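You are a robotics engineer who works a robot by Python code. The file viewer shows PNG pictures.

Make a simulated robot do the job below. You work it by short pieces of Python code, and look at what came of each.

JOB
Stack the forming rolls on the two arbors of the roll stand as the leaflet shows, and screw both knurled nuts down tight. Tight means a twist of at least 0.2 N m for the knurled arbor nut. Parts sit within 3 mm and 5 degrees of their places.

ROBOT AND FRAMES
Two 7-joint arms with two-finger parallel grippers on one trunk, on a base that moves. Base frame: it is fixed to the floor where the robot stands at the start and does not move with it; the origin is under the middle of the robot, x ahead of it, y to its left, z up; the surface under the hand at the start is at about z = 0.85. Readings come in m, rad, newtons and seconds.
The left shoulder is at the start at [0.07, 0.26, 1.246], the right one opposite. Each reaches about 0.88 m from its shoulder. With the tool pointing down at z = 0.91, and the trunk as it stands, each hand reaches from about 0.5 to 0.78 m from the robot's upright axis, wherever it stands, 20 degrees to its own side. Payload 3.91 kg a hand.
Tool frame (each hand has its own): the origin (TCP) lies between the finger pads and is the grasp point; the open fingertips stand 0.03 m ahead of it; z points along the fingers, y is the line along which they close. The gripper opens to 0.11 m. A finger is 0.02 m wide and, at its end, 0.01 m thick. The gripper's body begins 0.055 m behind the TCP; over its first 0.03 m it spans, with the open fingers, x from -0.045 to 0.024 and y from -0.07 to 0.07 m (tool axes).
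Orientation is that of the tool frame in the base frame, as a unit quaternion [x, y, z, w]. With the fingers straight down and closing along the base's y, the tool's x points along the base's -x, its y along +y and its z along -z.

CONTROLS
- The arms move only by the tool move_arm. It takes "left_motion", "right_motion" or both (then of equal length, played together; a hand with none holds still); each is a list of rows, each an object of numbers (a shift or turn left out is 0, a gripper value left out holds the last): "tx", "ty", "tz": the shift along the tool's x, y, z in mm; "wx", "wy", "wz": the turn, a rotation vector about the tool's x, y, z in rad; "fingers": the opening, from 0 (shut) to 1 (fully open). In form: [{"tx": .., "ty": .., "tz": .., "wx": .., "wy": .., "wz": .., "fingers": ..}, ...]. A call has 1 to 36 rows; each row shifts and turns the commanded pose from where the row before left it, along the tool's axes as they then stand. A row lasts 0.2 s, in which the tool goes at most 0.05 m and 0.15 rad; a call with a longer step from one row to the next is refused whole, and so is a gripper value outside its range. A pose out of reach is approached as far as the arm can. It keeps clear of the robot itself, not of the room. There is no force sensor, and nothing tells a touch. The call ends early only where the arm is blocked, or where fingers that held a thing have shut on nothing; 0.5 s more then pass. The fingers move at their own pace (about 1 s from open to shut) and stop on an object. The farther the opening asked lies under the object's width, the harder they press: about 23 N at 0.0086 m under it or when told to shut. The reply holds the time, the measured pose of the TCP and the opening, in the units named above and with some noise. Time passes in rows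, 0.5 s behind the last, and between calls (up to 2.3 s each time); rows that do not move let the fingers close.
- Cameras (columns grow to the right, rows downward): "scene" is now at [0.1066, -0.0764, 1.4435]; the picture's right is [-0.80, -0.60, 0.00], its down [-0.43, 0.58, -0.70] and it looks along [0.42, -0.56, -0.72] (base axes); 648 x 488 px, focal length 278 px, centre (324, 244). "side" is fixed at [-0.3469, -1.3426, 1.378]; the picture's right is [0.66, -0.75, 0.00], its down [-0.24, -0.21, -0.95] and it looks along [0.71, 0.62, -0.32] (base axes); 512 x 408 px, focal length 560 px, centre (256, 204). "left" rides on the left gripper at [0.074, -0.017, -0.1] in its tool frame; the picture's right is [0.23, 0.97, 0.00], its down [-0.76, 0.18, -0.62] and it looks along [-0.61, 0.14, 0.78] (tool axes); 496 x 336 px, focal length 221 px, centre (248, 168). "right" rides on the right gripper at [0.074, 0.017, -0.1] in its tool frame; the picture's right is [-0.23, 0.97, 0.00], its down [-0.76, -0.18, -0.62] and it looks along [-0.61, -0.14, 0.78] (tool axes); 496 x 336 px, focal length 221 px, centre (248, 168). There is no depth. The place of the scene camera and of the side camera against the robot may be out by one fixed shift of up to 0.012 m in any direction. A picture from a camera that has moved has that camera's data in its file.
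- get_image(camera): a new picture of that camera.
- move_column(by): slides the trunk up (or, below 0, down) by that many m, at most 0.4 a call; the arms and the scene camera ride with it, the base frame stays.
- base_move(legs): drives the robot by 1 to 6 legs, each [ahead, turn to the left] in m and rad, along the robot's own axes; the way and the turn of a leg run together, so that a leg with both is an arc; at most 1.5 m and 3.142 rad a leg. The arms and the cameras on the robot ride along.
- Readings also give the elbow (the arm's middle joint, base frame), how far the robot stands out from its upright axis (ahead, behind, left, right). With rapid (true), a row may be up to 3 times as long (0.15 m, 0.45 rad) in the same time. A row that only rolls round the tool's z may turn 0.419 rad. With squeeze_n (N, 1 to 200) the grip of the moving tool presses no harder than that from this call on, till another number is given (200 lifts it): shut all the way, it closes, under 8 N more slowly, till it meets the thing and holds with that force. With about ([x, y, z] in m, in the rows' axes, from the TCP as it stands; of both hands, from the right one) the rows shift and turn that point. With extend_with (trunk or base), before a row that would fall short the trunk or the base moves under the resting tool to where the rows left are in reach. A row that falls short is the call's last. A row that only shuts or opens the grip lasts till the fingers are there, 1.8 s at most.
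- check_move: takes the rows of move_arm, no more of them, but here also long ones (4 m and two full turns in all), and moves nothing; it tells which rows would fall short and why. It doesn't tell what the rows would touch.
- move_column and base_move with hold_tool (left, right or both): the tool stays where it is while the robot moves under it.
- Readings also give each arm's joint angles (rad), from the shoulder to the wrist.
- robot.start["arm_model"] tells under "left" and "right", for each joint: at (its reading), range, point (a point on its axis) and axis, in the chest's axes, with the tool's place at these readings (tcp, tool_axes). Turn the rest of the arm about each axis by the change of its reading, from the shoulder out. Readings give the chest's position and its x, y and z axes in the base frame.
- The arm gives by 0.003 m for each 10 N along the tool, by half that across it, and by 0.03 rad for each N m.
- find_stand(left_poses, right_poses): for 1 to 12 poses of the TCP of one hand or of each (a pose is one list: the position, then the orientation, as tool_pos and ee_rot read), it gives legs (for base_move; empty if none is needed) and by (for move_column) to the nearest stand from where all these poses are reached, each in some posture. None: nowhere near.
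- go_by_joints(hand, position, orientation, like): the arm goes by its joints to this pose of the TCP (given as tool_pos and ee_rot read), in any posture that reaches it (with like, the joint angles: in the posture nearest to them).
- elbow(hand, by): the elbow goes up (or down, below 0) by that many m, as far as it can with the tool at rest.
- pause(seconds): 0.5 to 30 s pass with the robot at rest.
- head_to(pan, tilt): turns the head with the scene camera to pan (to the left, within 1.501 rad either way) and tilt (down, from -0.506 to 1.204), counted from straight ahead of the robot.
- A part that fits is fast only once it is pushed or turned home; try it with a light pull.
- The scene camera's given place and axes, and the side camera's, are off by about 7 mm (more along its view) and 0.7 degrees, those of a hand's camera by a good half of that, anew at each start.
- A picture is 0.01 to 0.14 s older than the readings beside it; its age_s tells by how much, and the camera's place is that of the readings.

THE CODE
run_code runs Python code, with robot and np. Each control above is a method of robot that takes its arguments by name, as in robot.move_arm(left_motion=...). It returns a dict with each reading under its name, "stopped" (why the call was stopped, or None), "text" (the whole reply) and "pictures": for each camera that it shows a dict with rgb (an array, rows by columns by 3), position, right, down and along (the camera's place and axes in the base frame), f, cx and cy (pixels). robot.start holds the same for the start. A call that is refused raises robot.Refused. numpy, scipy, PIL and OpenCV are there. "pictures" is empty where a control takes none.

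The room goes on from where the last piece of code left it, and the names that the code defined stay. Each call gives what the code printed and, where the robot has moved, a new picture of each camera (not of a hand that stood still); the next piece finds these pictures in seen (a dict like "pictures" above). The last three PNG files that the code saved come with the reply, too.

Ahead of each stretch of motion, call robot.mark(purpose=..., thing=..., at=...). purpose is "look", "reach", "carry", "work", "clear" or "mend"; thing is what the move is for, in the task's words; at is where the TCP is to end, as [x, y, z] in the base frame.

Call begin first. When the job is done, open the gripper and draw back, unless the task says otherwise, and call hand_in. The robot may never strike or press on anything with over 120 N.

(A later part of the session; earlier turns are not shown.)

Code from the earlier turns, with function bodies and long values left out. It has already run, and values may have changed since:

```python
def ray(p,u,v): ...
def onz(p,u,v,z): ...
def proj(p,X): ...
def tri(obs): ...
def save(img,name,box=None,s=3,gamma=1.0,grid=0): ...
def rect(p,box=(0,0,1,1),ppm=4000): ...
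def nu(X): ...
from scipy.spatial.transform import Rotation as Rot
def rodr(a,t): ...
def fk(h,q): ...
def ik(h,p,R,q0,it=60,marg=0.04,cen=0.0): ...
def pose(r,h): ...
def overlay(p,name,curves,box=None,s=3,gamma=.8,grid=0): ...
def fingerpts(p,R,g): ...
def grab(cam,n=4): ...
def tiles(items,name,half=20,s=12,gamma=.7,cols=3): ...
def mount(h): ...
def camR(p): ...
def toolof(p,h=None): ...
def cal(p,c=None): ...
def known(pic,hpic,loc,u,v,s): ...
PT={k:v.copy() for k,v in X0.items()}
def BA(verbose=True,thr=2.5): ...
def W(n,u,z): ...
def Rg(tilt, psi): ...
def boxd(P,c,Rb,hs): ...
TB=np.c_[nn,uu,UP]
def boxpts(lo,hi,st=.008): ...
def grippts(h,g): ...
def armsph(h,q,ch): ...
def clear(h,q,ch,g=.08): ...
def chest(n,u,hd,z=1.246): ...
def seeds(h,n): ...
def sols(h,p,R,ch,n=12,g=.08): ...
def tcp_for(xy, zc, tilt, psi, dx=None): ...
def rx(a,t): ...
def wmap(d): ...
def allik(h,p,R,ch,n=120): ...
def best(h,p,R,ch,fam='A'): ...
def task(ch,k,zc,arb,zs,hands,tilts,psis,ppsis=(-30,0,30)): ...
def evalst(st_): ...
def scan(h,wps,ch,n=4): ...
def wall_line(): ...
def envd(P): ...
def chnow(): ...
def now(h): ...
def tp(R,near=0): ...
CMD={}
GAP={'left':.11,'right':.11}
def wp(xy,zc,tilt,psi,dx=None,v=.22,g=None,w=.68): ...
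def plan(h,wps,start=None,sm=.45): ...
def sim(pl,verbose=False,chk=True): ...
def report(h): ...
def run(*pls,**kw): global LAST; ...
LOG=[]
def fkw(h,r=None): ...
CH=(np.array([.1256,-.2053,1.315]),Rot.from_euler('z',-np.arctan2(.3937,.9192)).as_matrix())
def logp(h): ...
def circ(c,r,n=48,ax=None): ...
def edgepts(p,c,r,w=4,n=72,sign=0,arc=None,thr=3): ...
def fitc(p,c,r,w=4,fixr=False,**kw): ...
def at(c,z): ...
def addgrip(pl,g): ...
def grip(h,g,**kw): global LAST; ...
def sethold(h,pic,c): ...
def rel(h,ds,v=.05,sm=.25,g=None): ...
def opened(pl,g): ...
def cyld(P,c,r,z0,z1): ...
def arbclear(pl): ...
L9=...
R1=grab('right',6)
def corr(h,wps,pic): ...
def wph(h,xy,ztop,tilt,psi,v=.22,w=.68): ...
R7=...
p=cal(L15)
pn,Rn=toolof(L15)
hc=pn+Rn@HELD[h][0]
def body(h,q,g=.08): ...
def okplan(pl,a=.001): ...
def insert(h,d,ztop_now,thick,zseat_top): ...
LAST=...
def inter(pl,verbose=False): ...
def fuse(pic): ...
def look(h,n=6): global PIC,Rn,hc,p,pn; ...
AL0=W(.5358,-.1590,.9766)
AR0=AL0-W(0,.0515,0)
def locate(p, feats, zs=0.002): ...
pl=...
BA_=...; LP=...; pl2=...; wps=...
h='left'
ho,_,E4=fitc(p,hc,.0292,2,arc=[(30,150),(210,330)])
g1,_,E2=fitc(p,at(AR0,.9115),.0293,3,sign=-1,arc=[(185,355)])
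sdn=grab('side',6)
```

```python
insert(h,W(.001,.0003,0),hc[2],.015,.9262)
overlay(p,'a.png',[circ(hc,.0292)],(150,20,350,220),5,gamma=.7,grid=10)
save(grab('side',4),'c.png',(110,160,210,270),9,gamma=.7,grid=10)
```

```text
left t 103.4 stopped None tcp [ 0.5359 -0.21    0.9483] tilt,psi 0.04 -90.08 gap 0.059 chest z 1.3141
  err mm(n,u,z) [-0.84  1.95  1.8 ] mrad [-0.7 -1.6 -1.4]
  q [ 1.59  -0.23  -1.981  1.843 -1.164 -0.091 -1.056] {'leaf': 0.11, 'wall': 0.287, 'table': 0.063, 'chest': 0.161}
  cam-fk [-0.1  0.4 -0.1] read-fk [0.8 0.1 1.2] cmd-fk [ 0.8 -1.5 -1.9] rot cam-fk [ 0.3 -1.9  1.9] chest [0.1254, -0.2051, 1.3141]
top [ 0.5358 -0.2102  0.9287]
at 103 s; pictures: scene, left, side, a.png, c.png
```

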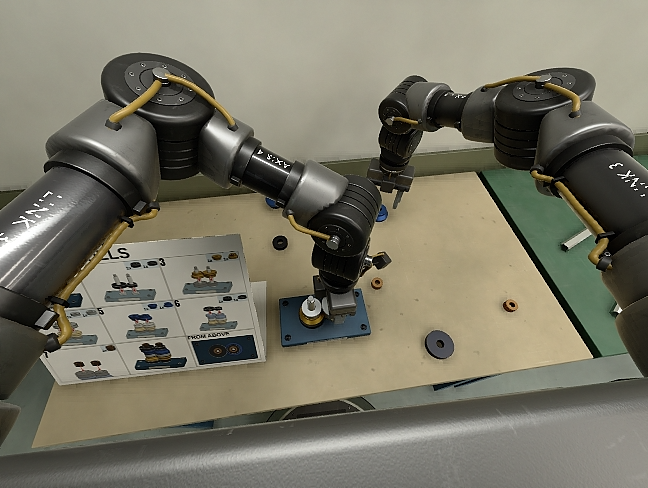

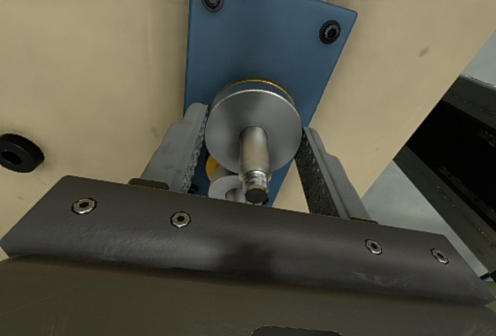

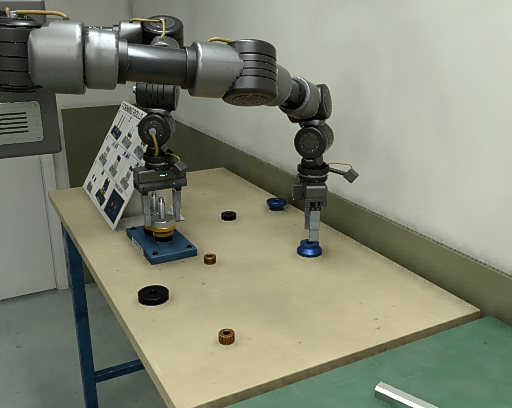

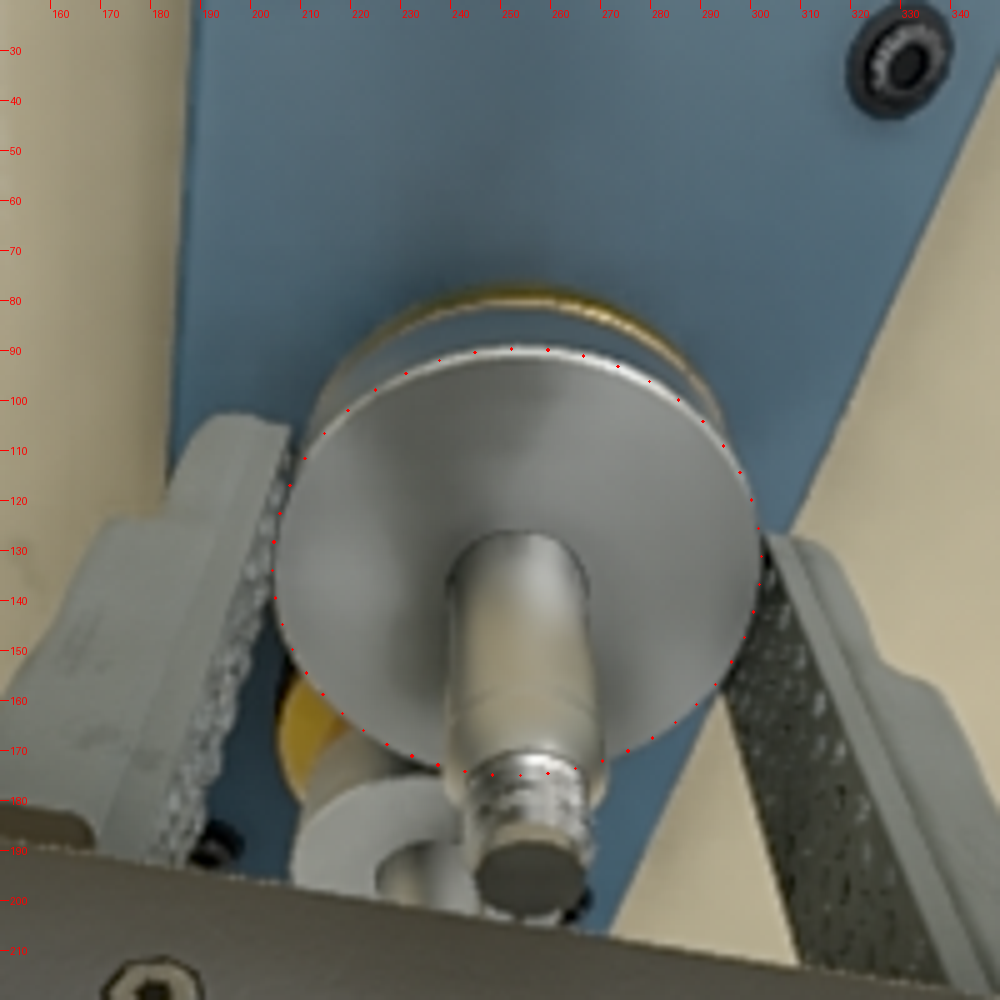

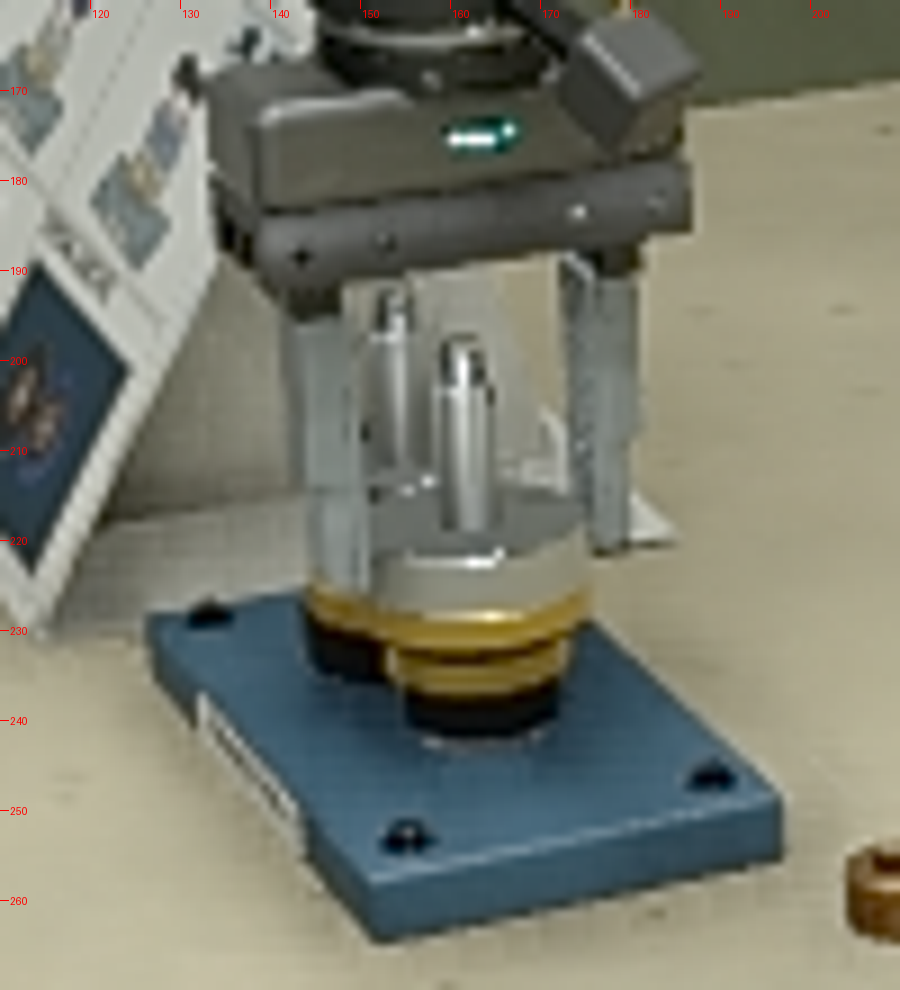

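```python
BV=PT['blueV']+W(.001,.0015,0);ch=chnow()
for tl in(14,18,22,26):
    o=[]
    for ps in(0,-15,-30):
        pp,RR=tcp_for(BV,.862,tl,ps,.008);s_,q=best('left',pp,RR,ch);o.append((ps,round(float(s_),2),round(float(envd(pp+grippts('left',.075)@RR.T)['wall'].min()),3)))
    print('pick',tl,o);o=[]
    for ps in(-35,-45,-55,-65,-80):
        pp,RR=tcp_for(AL0,.939,tl,ps,.008);G=pp+grippts('left',.055)@RR.T;s_,q=best('left',pp,RR,ch);s2,q2=best('left',pp+[0,0,.06],RR,ch)
        st_=min(cyld(G,AR0,r,.87,z).min() for r,z in[(.022,.951),(.026,.94),(.0295,.934),(.008,.977)])
        o.append((ps,round(float(min(s_,s2)),2),round(float(clear('left',q,ch)['leaf']),3),round(float(st_),3)))
    print('place',tl,o)
```

```text
pick 14 [(0, 0.08, -0.014), (-15, 0.14, -0.014), (-30, 0.15, -0.018)]
place 14 [(-35, 0.21, 0.032, -0.003), (-45, 0.21, 0.022, 0.003), (-55, 0.21, 0.018, 0.006), (-65, 0.22, 0.016, 0.01), (-80, 0.25, 0.018, 0.017)]
pick 18 [(0, 0.2, -0.002), (-15, 0.25, -0.003), (-30, 0.25, -0.008)]
place 18 [(-35, 0.16, 0.031, -0.003), (-45, 0.16, 0.02, 0.003), (-55, 0.17, 0.014, 0.007), (-65, 0.18, 0.01, 0.011), (-80, 0.21, 0.01, 0.018)]
pick 22 [(0, 0.28, 0.011), (-15, 0.33, 0.009), (-30, 0.33, 0.003)]
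place 22 [(-35, 0.12, 0.031, -0.002), (-45, 0.12, 0.018, 0.004), (-55, 0.12, 0.01, 0.009), (-65, 0.14, 0.005, 0.012), (-80, 0.18, 0.002, 0.019)]
pick 26 [(0, 0.34, 0.024), (-15, 0.39, 0.021), (-30, 0.39, 0.014)]
place 26 [(-35, 0.08, 0.03, -0.002), (-45, 0.08, 0.017, 0.004), (-55, 0.09, 0.007, 0.01), (-65, 0.11, 0.0, 0.014), (-80, 0.15, 0.0, 0.02)]
at 103 s; pictures: none, as the robot has not moved
```

```python
sdn=grab('side',6);look('right');t_,M_=mount('right')
B_=t_+np.array([[x,y,z] for x in(-.02,.02) for y in(-.02,.02) for z in(-.035,.008)])@M_.T
overlay(cal(sdn),'a.png',[pn+B_@Rn.T,(np.array([p['position']]),(0,0,255)),(pn+np.array([[x,y,z] for x in(-.024,.024) for y in(-.06,.06) for z in(-.11,-.055)])@Rn.T,(0,255,0))],(280,145,375,215),12,gamma=.8,grid=10)
def wl(n,z): return np.array([W(n,u,z) for u in np.arange(-.9,.4,.01)])
def vis(p_,X): return X[(X-p_['position'])@p_['along']>.02]
overlay(cal(R7),'b.png',[vis(cal(R7),wl(.98,.9328)),(vis(cal(R7),wl(.9606,.85)),(0,0,255))],(0,0,400,200),3,gamma=.7,grid=10)
overlay(cal(L9),'c.png',[vis(cal(L9),wl(.98,.9328)),(vis(cal(L9),wl(.9606,.85)),(0,0,255))],(0,0,200,300),3,gamma=.7,grid=10)
```

```text
at 103 s; pictures: a.png, b.png, c.png
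```

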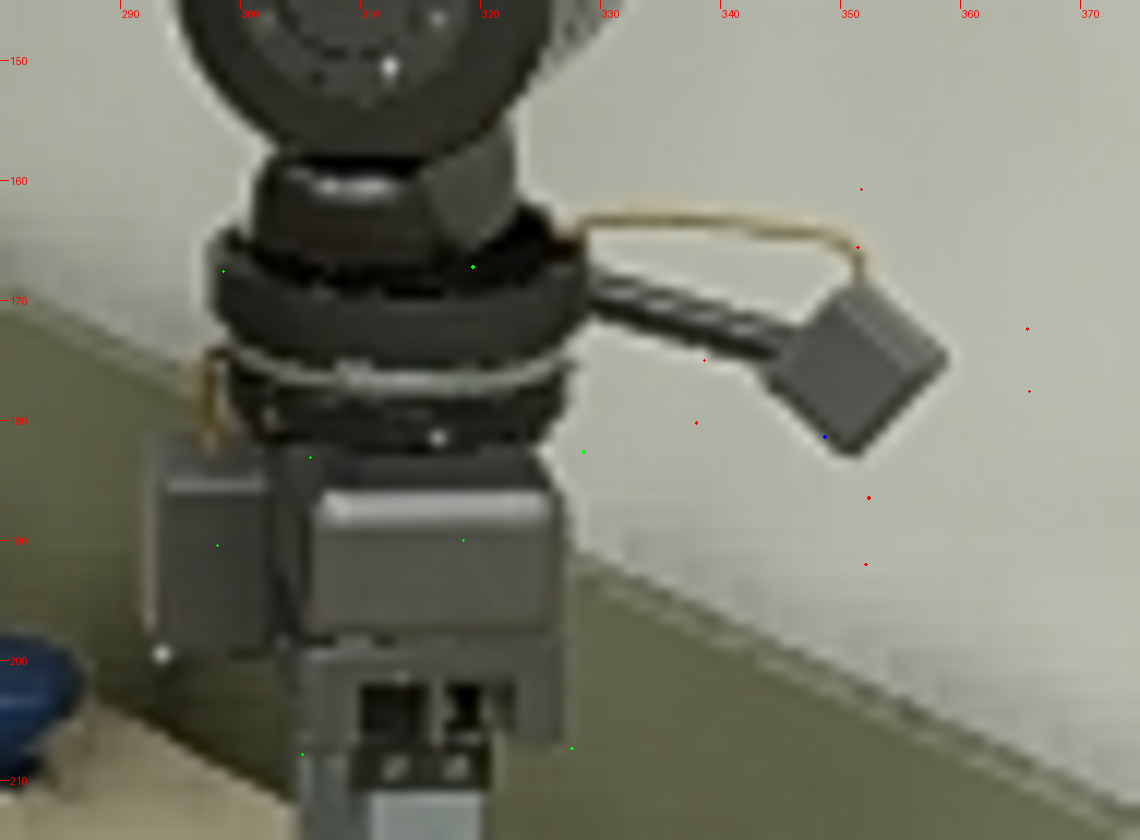

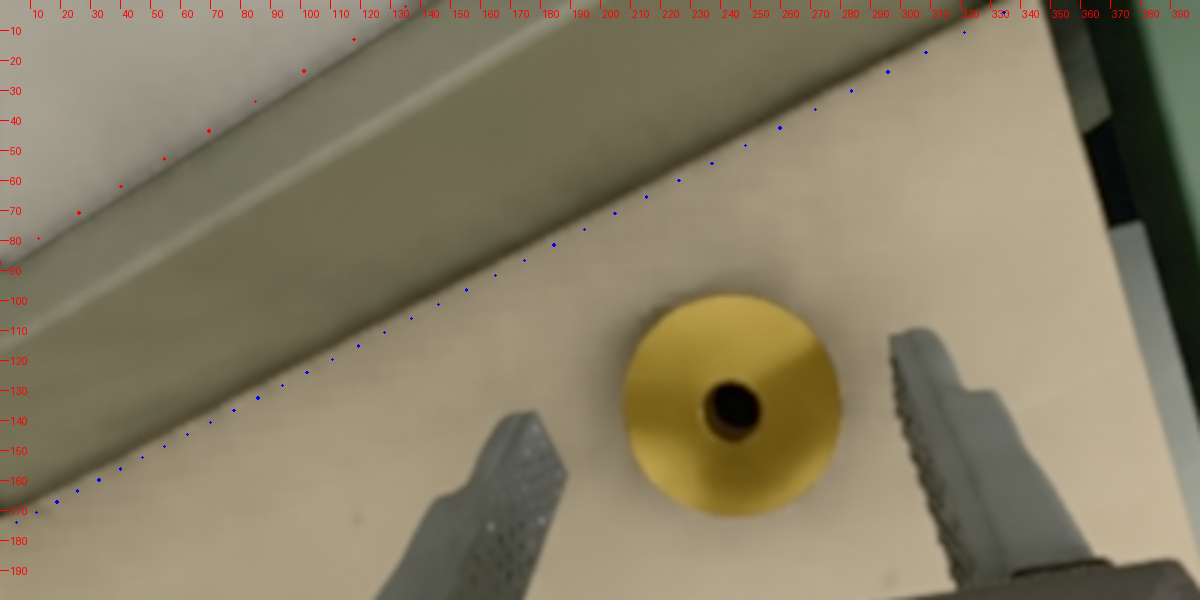

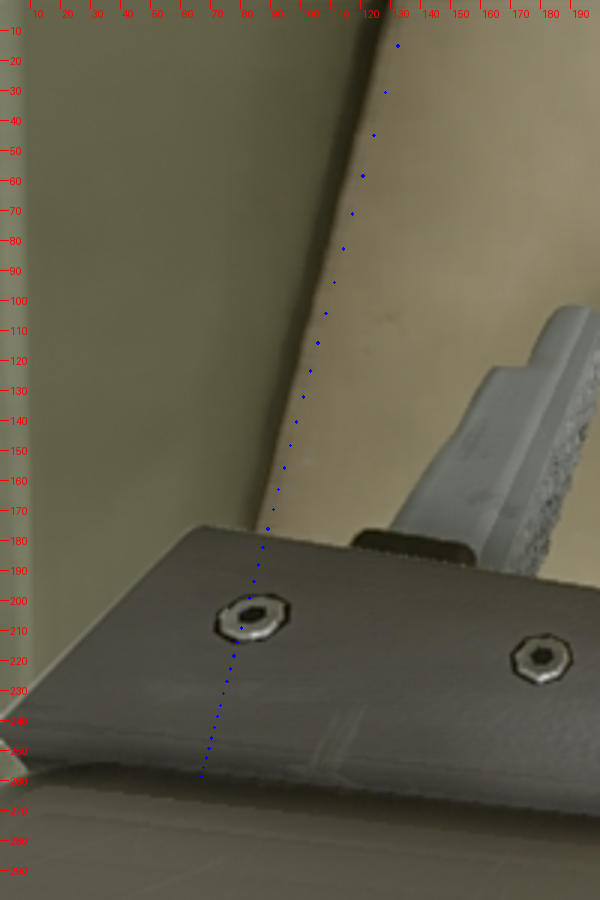

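```python
_gp={}
def grippts(h,g):
    k=(h,round(g,3))
    if k not in _gp:
        L=[boxpts([-.025,-.06,-.11],[.025,.06,-.055]),boxpts([-.046,-.02,-.10],[-.02,.02,-.06])]
        for s in(1,-1):
            L+= [boxpts([-.01,g/2,0],[.01,g/2+.01,.03],.004)*[1,s,1],boxpts([-.011,g/2,-.055],[.011,g/2+.015,.01],.005)*[1,s,1]]
        t,M=mount(h);L.append(t+boxpts([-.016,-.014,-.026],[.016,.014,.003])@M.T)
        _gp[k]=np.concatenate(L)
    return _gp[k]
tl=19
for ps in(-45,-55,-65,-80):
    pp,RR=tcp_for(AL0,.939,tl,ps,.008);G=pp+grippts('left',.055)@RR.T;s_,q=best('left',pp,RR,ch)
    print(ps,round(float(clear('left',q,ch)['leaf']),3),round(float(envd(G)['leaf'].min()),3),round(float(min(cyld(G,AR0,r,.87,z).min() for r,z in[(.022,.951),(.026,.94),(.0295,.934),(.008,.977)])),3))
h='left';GAP[h]=.072
pl=opened(rel(h,[[0,0,.076]],.18,.3),.072)
assert arbclear(pl)>.003
robot.mark(purpose='clear',thing='large silver forming roll',at=list(pl['poses'][-1][0]))
run(pl)
pl=plan(h,[wp(W(.60,-.20,0),1.0,3,-78),wp(W(.72,-.165,0),.98,10,-45),wp(W(.885,-.098,0),.925,19,-10,.008,g=.076),wp(BV,.893,19,-8,.008,v=.1)],start=CMD[h])
if okplan(pl,.008):
    robot.mark(purpose='reach',thing='blue forming roll, wide side up',at=list(tcp_for(BV,.862,19,-8,.008)[0]))
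    run(pl);logp(h);look(h);LP=PIC
    BV,r2,E2=fitc(p,BV,.0275,5,sign=1)
    overlay(p,'a.png',[E2,circ(BV,.008)],(150,40,350,190),6,gamma=.6,grid=10)
```

```text
-45 0.027 0.028 0.004
-55 0.024 0.025 0.008
-65 0.022 0.023 0.012
-80 0.026 0.027 0.018
arbor clearance [27 27 27 29]
left t 105.1 stopped None tcp [ 0.5347 -0.2099  1.0205] tilt,psi 0.16 -90.08 gap 0.072 chest z 1.3173
  err mm(n,u,z) [-2.04  2.04 -2.05] mrad [-2.8 -1.5 -1.4]
  q [ 1.742 -0.206 -1.859  1.943 -1.21   0.038 -0.974] {'leaf': 0.112, 'wall': 0.288, 'table': 0.138, 'chest': 0.16}
sim 15 rows {'leaf': 0.076, 'wall': 0.01, 'table': 0.032, 'chest': 0.17, 'err': -0.0} [ 1.45 -0.03 -2.01  0.75 -0.93 -0.01 -0.79]
every row is in reach
arbor clearance [ 19  20  32  58  85 113 144 168 197 228 252 270 281 286]
other arm 0.124 leaf/wall 0.010
at 105 s; pictures: scene, left, side
```

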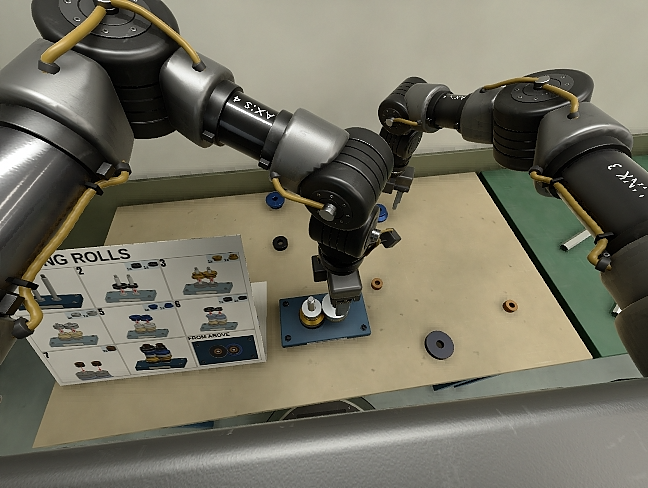

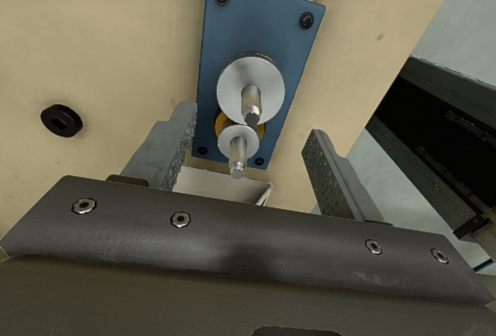

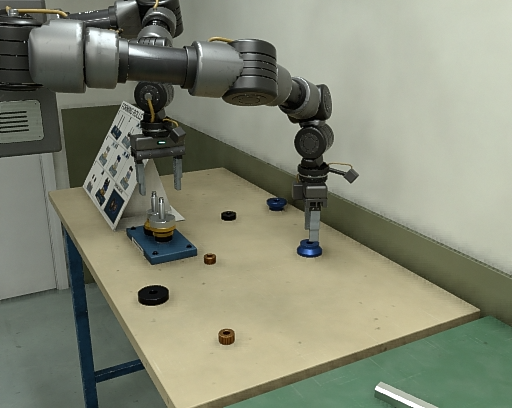

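```python
tl=22
for ps in(-48,-55,-80,-90):
    pp,RR=tcp_for(AL0,.939,tl,ps,.008);G=pp+grippts('left',.055)@RR.T;s_,q=best('left',pp,RR,ch)
    print(ps,round(float(clear('left',q,ch)['leaf']),3),round(float(envd(G)['leaf'].min()),3),round(float(min(cyld(G,AR0,r,.87,z).min() for r,z in[(.022,.951),(.026,.94),(.0295,.934),(.008,.977)])),3))
pl=plan(h,[wp(W(.60,-.20,0),1.0,3,-78),wp(W(.72,-.165,0),.98,12,-45),wp(W(.885,-.098,0),.925,22,-10,.008,g=.076),wp(BV,.893,22,-8,.008,v=.1)],start=CMD[h])
if okplan(pl,.008):
    robot.mark(purpose='reach',thing='blue forming roll, wide side up',at=list(tcp_for(BV,.862,22,-8,.008)[0]))
    run(pl);logp(h);look(h);LP=PIC
    BV,r2,E2=fitc(p,BV,.0275,5,sign=1)
    overlay(p,'a.png',[E2,circ(BV,.008)],(150,40,350,190),6,gamma=.6,grid=10)
```

```text
-48 0.024 0.024 0.006
-55 0.021 0.022 0.009
-80 0.02 0.02 0.019
-90 0.017 0.018 0.023
sim 15 rows {'leaf': 0.074, 'wall': 0.019, 'table': 0.03, 'chest': 0.17, 'err': -0.0} [ 1.45  0.02 -1.99  0.86 -0.9  -0.11 -0.76]
every row is in reach
arbor clearance [ 19  20  33  58  85 113 141 164 193 223 246 263 275 280]
other arm 0.128 leaf/wall 0.019
left t 108.6 stopped None tcp [ 0.9004 -0.0864  0.9243] tilt,psi 22.13 -8.43 gap 0.0747 chest z 1.3177
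  err mm(n,u,z) [-0.2   2.29 -0.22] mrad [-3.3 -1.9 -8.7]
  q [ 1.443  0.028 -1.977  0.86  -0.901 -0.112 -0.778] {'leaf': 0.086, 'wall': 0.018, 'table': 0.029, 'chest': 0.208}
  cam-fk [-0.6 -0.5  3.3] read-fk [ 0.9 -1.1  2.6] cmd-fk [-0.4 -2.8  3.5] rot cam-fk [-1.4 -0.3 -4.3] chest [0.1264, -0.2047, 1.3177]
  fit [ 0.9109 -0.0892  0.8742] d 55.87 n 60 inl 45 px [251.77 127.87]
at 109 s; pictures: scene, left, side, a.png
```

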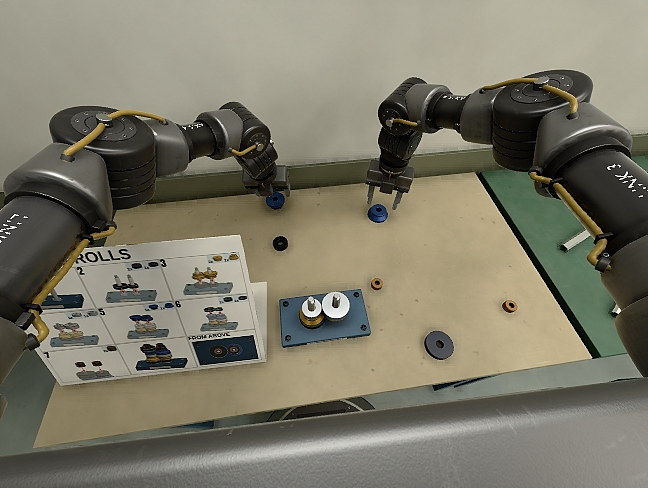

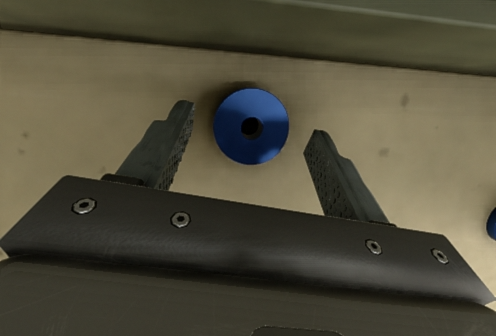

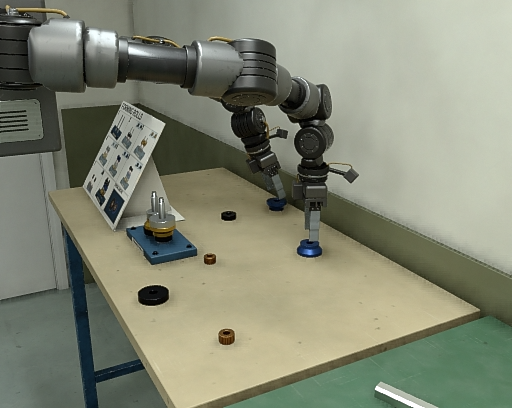

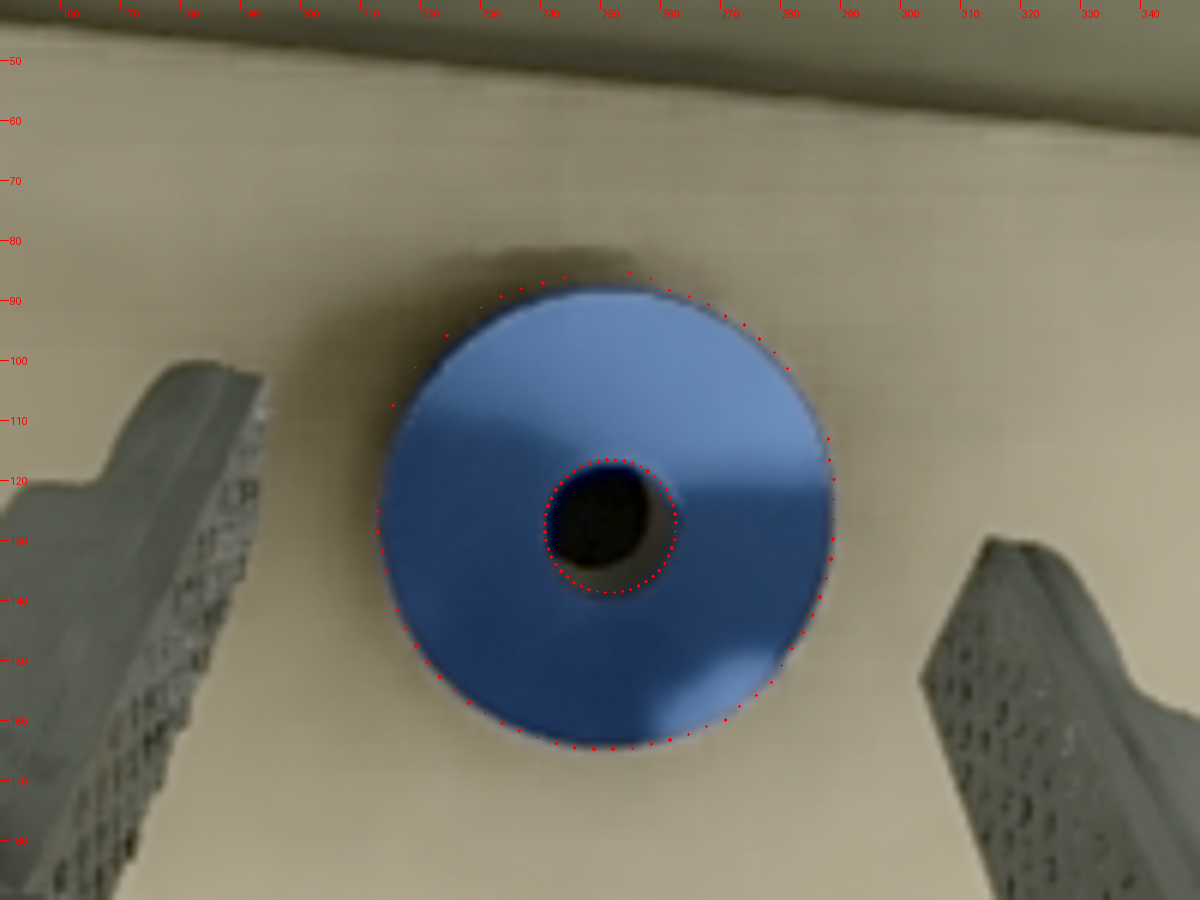

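```python
a=np.array([[l[7][2]-1.315,l[1][2]-l[3][2],l[5][2]-l[3][2]] for l in LOG])*1000
print(np.polyfit(a[:,0],a[:,1],1),np.polyfit(a[:,0],a[:,2],1),np.std(a[:,1]),np.std(a[:,1]-a[:,0]),np.std(a[:,2]-a[:,0]),np.std(a[:,1]-a[:,2]),LAST['trunk travel left (down, up)'])
for i,l in enumerate(LOG):
    l=list(l);l[3]=l[3]+[0,0,l[7][2]-1.315];LOG[i]=tuple(l)
def fkw(h,r=None):
    r=r or LAST;p_,R,_,_=fk(h,np.array(r[h+'_joint angles']));return at(CH[0],r['chest position'][2])+CH[1]@p_,CH[1]@R
def fuse(pic):
    h=pic['cam'];Lg=[l for l in LOG if l[0]==h]
    off=np.mean([(l[1]+l[5])/2-l[3] for l in Lg],0);ro=np.mean([Rot.from_matrix(l[2]@l[4].T).as_rotvec() for l in Lg],0)
    pf,Rf=fkw(h);U,_,Vt=np.linalg.svd(Rf);Rf=Rot.from_rotvec(ro).as_matrix()@U@Vt;pf=pf+off
    pc,Rc=toolof(pic);pf=.45*pf+.25*pc+.3*np.array(LAST[h+'_tool_pos']);Rf=Rot.from_rotvec(.3*Rot.from_matrix(Rc@Rf.T).as_rotvec()).as_matrix()@Rf
    t,M=mount(h);q=dict(pic);q['position']=pf+Rf@t;q['right'],q['down'],q['along']=(Rf@M).T;q.pop('_R',None);return q
logp('right')
look('left');LP=PIC;BV,r2,E2=fitc(p,BV,.0275,3);print(nu(pn))
look('right');RP=PIC;BA_,r2,E2=fitc(p,BA_,.0082,4,sign=1);print(nu(pn))
b1,_,E=fitc(p,BA_,.022,2)
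# hub height of the blue roll from the earlier oblique picture
p1=cal(R1);b2,_,E=fitc(p1,PT['blueA'],.008,3,sign=1)
overlay(p1,'a.png',[circ(b2,.022),(circ(b2-[0,0,.006],.022),(0,255,0)),circ(at(b2,.85),.0293)],(40,35,130,115),11,gamma=.6,grid=10)
```

```text
[0.68129965 0.15255454] [0.29570639 0.37137523] 1.0922112268713307 0.9665219331016874 1.0387908974783224 0.8524415213482399 [-0.825, 0.115]
  cam-fk [-0.9 -1.6  0.2] read-fk [-0.3 -0.7 -1.2] cmd-fk [-0.7 -0.3 -1. ] rot cam-fk [-0.6  2.5 -1.8] chest [0.1264, -0.2047, 1.3177]
  fit [ 0.9104 -0.0897  0.8742] d 55.61 n 72 inl 70 px [251.73 128.73]
[ 0.9011 -0.0864  0.9238]
  fit [ 0.8259 -0.3877  0.8742] d 15.77 n 72 inl 69 px [234.48 125.7 ]
[ 0.8257 -0.3932  0.9266]
  fit [ 0.826  -0.388   0.8742] d 43.72 n 72 inl 60 px [234.7 125.4]
  fit [ 0.8244 -0.3891  0.8742] d 15.41 n 72 inl 56 px [72.21 72.49]
at 109 s; pictures: a.png
```

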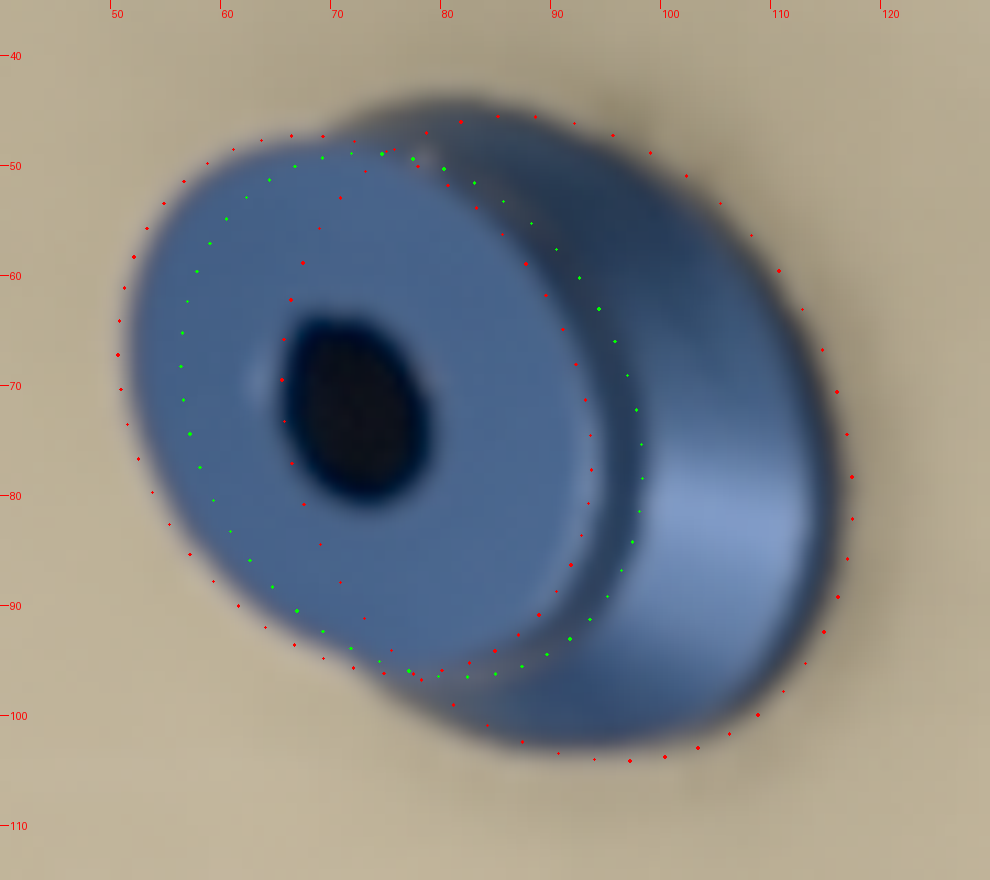

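```python
for i,l in enumerate(LOG):
    l=list(l);l[3]=l[3]-.7*np.array([0,0,l[7][2]-1.315]);LOG[i]=tuple(l)
def fkw(h,r=None):
    r=r or LAST;p_,R,_,_=fk(h,np.array(r[h+'_joint angles']));return CH[0]+[0,0,.3*(r['chest position'][2]-1.315)]+CH[1]@p_,CH[1]@R
look('left');LP=PIC;BV,r2,E2=fitc(p,BV,.0275,3);print(nu(pn),nu(CMD['left'][0]))
look('right');RP=PIC;BA_,r2,E2=fitc(p,BA_,.0082,4,sign=1);print(nu(pn),nu(CMD['right'][0]))
plL=plan('left',corr('left',[wp(BV,.88,22,-8,.008,v=.06,g=.072),wp(BV,.862,22,-8,.008,v=.06)],LP),start=CMD['left'],sm=.3)
plR=plan('right',corr('right',[wp(BA_,.882,0,-25,v=.06),wp(BA_,.869,0,-25,v=.05)],RP),start=CMD['right'],sm=.3)
if okplan(plL)&okplan(plR):
    robot.mark(purpose='reach',thing='blue forming rolls',at=list(plR['poses'][-1][0]))
    run(plL,plR);logp('left');logp('right')
    look('left');BV,_,E=fitc(p,BV,.0277,3);e1=tcp_for(BV,.862,22,-8,.008)[0]-pn
    look('right');BA_,_,E=fitc(p,BA_,.0082,4,sign=1);e2=tcp_for(BA_,.869,0,-25)[0]-pn;print(e1,e2)
    sdn=grab('side',6)
    overlay(cal(sdn),'c.png',[fingerpts(pn,Rn,.06)[6::7],(circ(BA_,.022,24),(0,255,0))],(260,185,330,262),14)
```

```text
fit [ 0.9105 -0.0896  0.8742] d 55.38 n 72 inl 72 px [251.74 128.74]
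[ 0.9011 -0.0864  0.9232] [ 0.9006 -0.0887  0.9246]
  fit [ 0.8261 -0.3879  0.8742] d 15.72 n 72 inl 69 px [234.46 125.7 ]
[ 0.8257 -0.3932  0.926 ] [ 0.8255 -0.3925  0.926 ]
sim 4 rows {'leaf': 0.064, 'wall': 0.019, 'table': 0.0, 'chest': 0.201, 'err': -0.0} [ 1.39 -0.02 -2.    0.77 -0.86 -0.1  -0.8 ]
every row is in reach
arbor clearance [281 280 280]
other arm 0.184 leaf/wall 0.019
sim 5 rows {'leaf': 0.332, 'wall': 0.058, 'table': 0.014, 'chest': 0.222, 'err': -0.0} [ 1.44  0.19 -2.01  0.84 -1.13  0.2  -0.46]
every row is in reach
arbor clearance [285 284 284 284]
other arm 0.186 leaf/wall 0.058
left t 110.0 stopped None tcp [ 0.8999 -0.0891  0.8953] tilt,psi 22.1 -7.75 gap 0.072 chest z 1.3177
  err mm(n,u,z) [-0.31  1.48  0.31] mrad [-3.4 -1.3  3.1]
  q [ 1.386 -0.007 -1.998  0.775 -0.857 -0.103 -0.805] {'leaf': 0.063, 'wall': 0.02, 'table': -0.0, 'chest': 0.202}
right t 110.0 stopped None tcp [ 0.8242 -0.3887  0.8991] tilt,psi 0.08 -24.89 gap 0.0605 chest z 1.3177
  err mm(n,u,z) [-1.68 -1.46  0.07] mrad [ 2.5 -2.8  2. ]
  q [ 1.438  0.199 -2.     0.843 -1.133  0.194 -0.461] {'leaf': 0.332, 'wall': 0.058, 'table': 0.014, 'chest': 0.223}
  cam-fk [0.3 0.2 2.6] read-fk [0.3 0.1 2.1] cmd-fk [ 0.6 -1.3  2.3] rot cam-fk [-1.  -0.7  3.2] chest [0.1264, -0.2047, 1.3177]
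  cam-fk [-1.2 -0.8  1.6] read-fk [-0.1 -0.1  1.7] cmd-fk [0.5 0.7 1.5] rot cam-fk [ 0.8  0.4 -2.4] chest [0.1264, -0.2047, 1.3177]
  fit [ 0.9101 -0.0903  0.8742] d 55.15 n 72 inl 71 px [253.4  132.83]
  fit [ 0.8261 -0.3884  0.8742] d 15.98 n 72 inl 71 px [237.48 140.18]
[ 0.00058229  0.00003775 -0.000624  ] [ 0.00113368 -0.00040266  0.00039355]
at 110 s; pictures: scene, right, left, side, c.png
```

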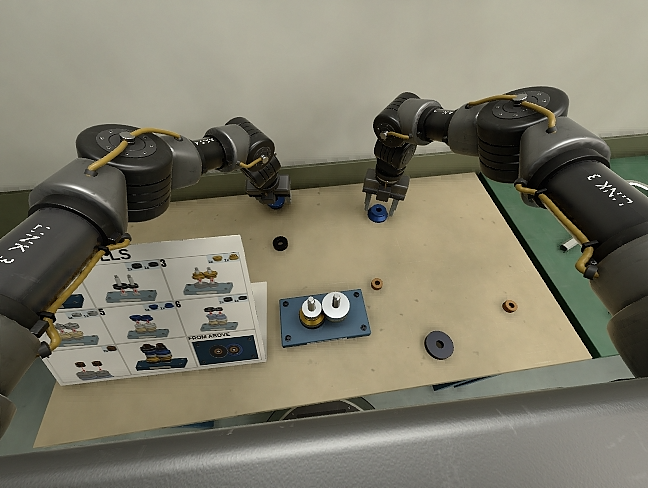

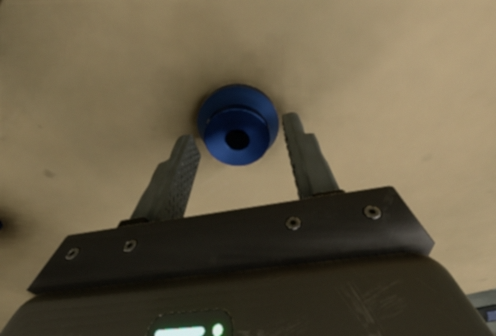

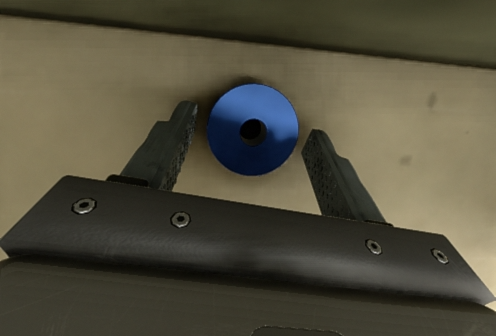

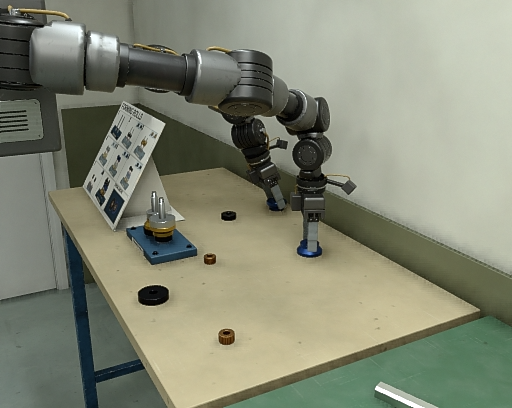

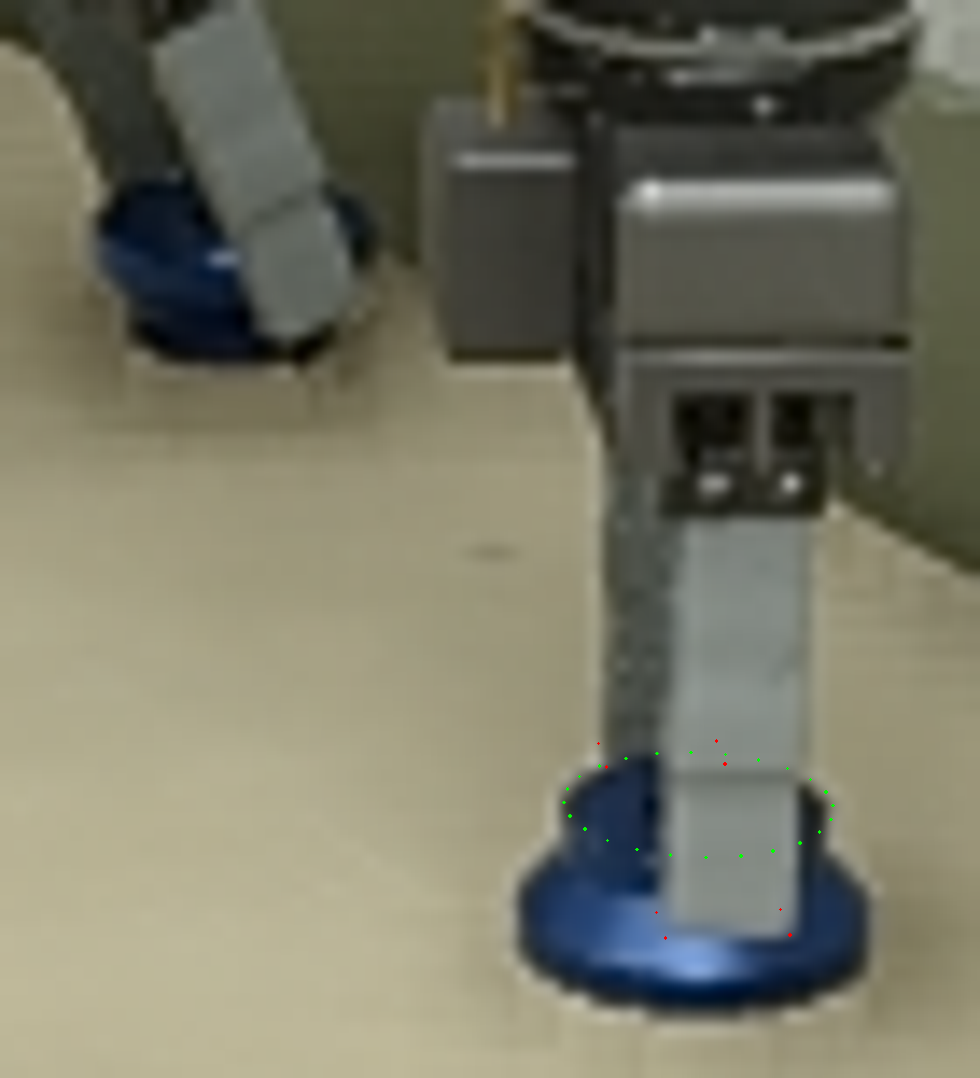

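```python
LAST=robot.move_arm(left_motion=[dict(fingers=0)],right_motion=[dict(fingers=0)]);GAP['left']=GAP['right']=0
report('left');report('right')
look('left');LP=PIC;BV,r2,E2=fitc(p,BV,.0277,2.5,arc=[(290,50),(110,230)]);sethold('left',PIC,BV)
overlay(p,'a.png',[E2],(150,60,350,200),5,gamma=.6,grid=10)
look('right');RP=PIC;BA_,_,E=fitc(p,BA_,.0082,4,sign=1);b2,r2,E2=fitc(p,BA_,.022,2,arc=[(275,35),(95,215)]);sethold('right',PIC,(BA_+b2)/2)
overlay(p,'b.png',[E,E2],(150,60,350,200),5,gamma=.6,grid=10)
h='right'
wps=corr(h,[wph(h,BA_,.915,0,-22,.12),wph(h,W(.76,-.37,0),1.0,0,10),wph(h,W(.58,-.25,0),1.03,0,78),wph(h,AR0,1.022,0,90,.15),wph(h,AR0,1.009,0,90,.06)],RP)
pl2=plan(h,wps+corr(h,[wph(h,AR0,.951,0,90,.12)],RP),start=CMD[h]);pl2['gap']=.044
print(okplan(pl2))
```

```text
left t 111.0 stopped None tcp [ 0.8996 -0.0891  0.8952] tilt,psi 22.08 -7.73 gap 0.0568 chest z 1.3177
  err mm(n,u,z) [-0.57  1.49  0.22] mrad [-3.5 -0.9  3.4]
  q [ 1.386 -0.007 -1.997  0.775 -0.859 -0.105 -0.805] {'leaf': 0.063, 'wall': 0.02, 'table': -0.0, 'chest': 0.202}
right t 111.0 stopped None tcp [ 0.8242 -0.388   0.9003] tilt,psi 0.17 -24.86 gap 0.0436 chest z 1.3177
  err mm(n,u,z) [-1.66 -0.71  1.34] mrad [ 0.8 -3.6  2.4]
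  q [ 1.438  0.195 -2.     0.838 -1.134  0.197 -0.463] {'leaf': 0.331, 'wall': 0.058, 'table': 0.015, 'chest': 0.222}
  fit [ 0.9095 -0.0903  0.8742] d 55.15 n 50 inl 50 px [253.7  133.61]
held [ 1.78 -0.07 22.32] [ 0.376  0.001 -0.927]
  fit [ 0.8261 -0.3883  0.8742] d 16.02 n 72 inl 72 px [238.53 139.69]
  fit [ 0.8265 -0.3885  0.8742] d 43.69 n 49 inl 44 px [238.47 139.05]
held [ 1.12  0.25 25.05] [ 0.001 -0.004 -1.   ]
sim 23 rows {'leaf': 0.061, 'wall': 0.057, 'table': 0.019, 'chest': 0.16, 'err': -0.0} [ 1.62  0.04 -1.96  2.16 -1.22 -0.16 -1.1 ]
every row is in reach
arbor clearance [283 278 268 257 245 230 212 190 167 145 123 102  81  64  51  44  39  31  18  14  14  14]
other arm 0.132 leaf/wall 0.057
True
at 111 s; pictures: scene, right, left, side, a.png, b.png
```

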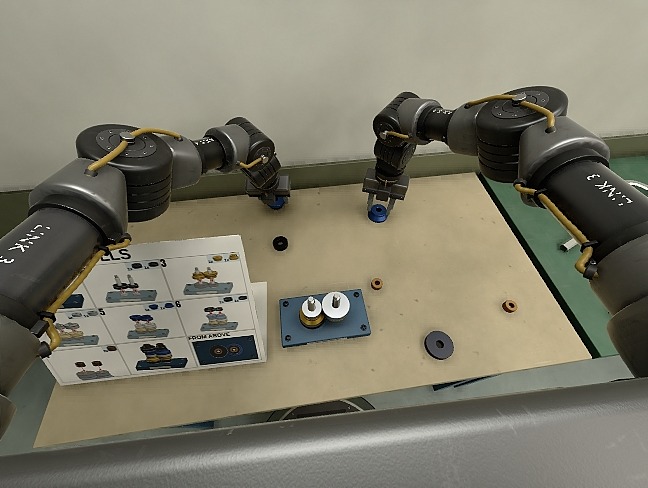

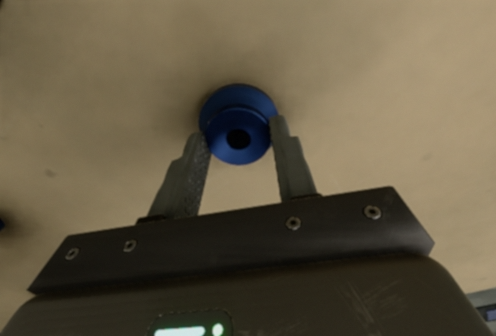

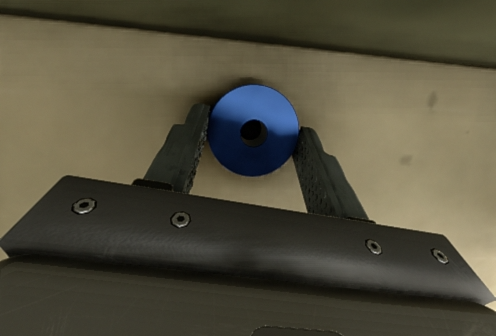

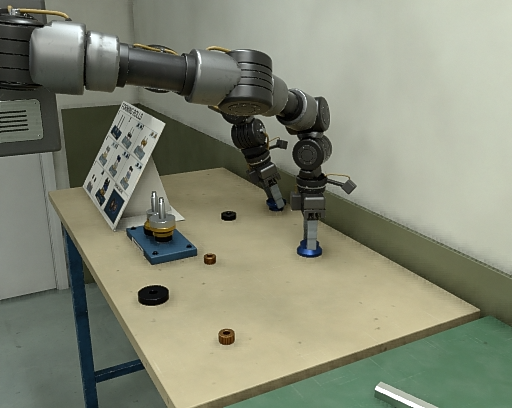

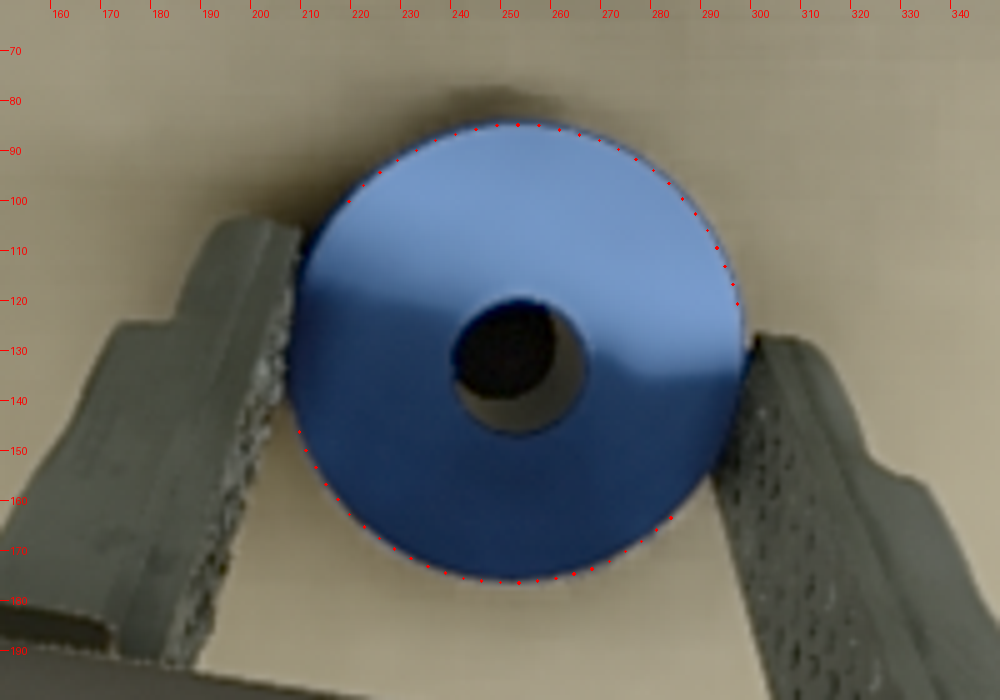

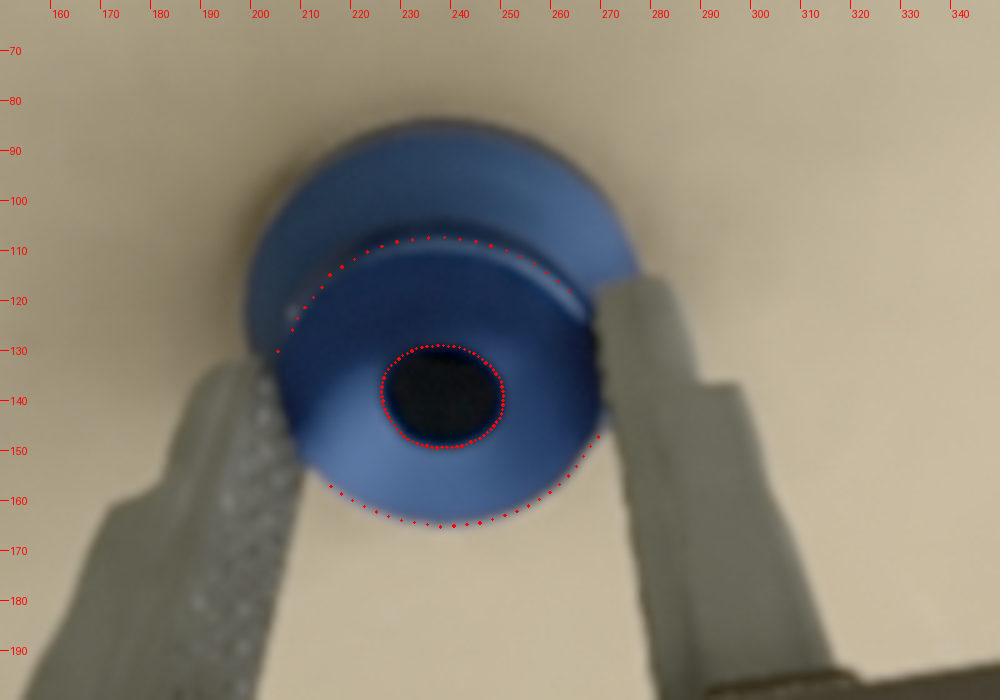

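```python
robot.mark(purpose='carry',thing='blue forming roll, wide side down',at=list(pl2['poses'][-1][0]))
run(plan(h,wps,start=CMD[h]));logp(h);look(h)
tL,_,E2=fitc(p,AL0,.0052,4,sign=-1)
ho,ro,E4=fitc(p,hc,.0218,2,arc=[(30,150),(210,330)])
tR=tL-W(0,.0515,0)
print('offset',np.round(TB.T@(tR-ho)*1000,2),np.round(TB.T@(tR-hc)*1000,2))
overlay(p,'a.png',[circ(tR,.0052,16),E2,E4],(160,10,330,190),6,gamma=.8,grid=10)
sdn=grab('side',6);tiles([(sdn,160,192)],'c.png',half=24,s=14,cols=1)
```

```text
right t 115.3 stopped None tcp [ 0.5359 -0.2136  1.0334] tilt,psi -0.09 90.29 gap 0.0436 chest z 1.3151
  err mm(n,u,z) [-0.19 -2.52 -0.36] mrad [-1.6  1.4  5.1]
  q [ 1.777  0.047 -1.876  2.238 -1.215 -0.014 -1.031] {'leaf': 0.074, 'wall': 0.29, 'table': 0.149, 'chest': 0.16}
  cam-fk [ 0.5 -1.8 -0.8] read-fk [0.4 0.3 0. ] cmd-fk [ 0.7  0.7 -0.5] rot cam-fk [ 2.   0.4 -2.4] chest [0.1265, -0.2053, 1.3151]
  fit [ 0.536  -0.1588  0.9766] d 9.45 n 72 inl 68 px [220.01  41.97]
  fit [ 0.5356 -0.2118  1.0092] d 43.54 n 50 inl 50 px [238.5  139.86]
offset [  0.35   1.49 -32.62] [  0.26   1.12 -32.62]
at 115 s; pictures: scene, right, side, a.png, c.png
```

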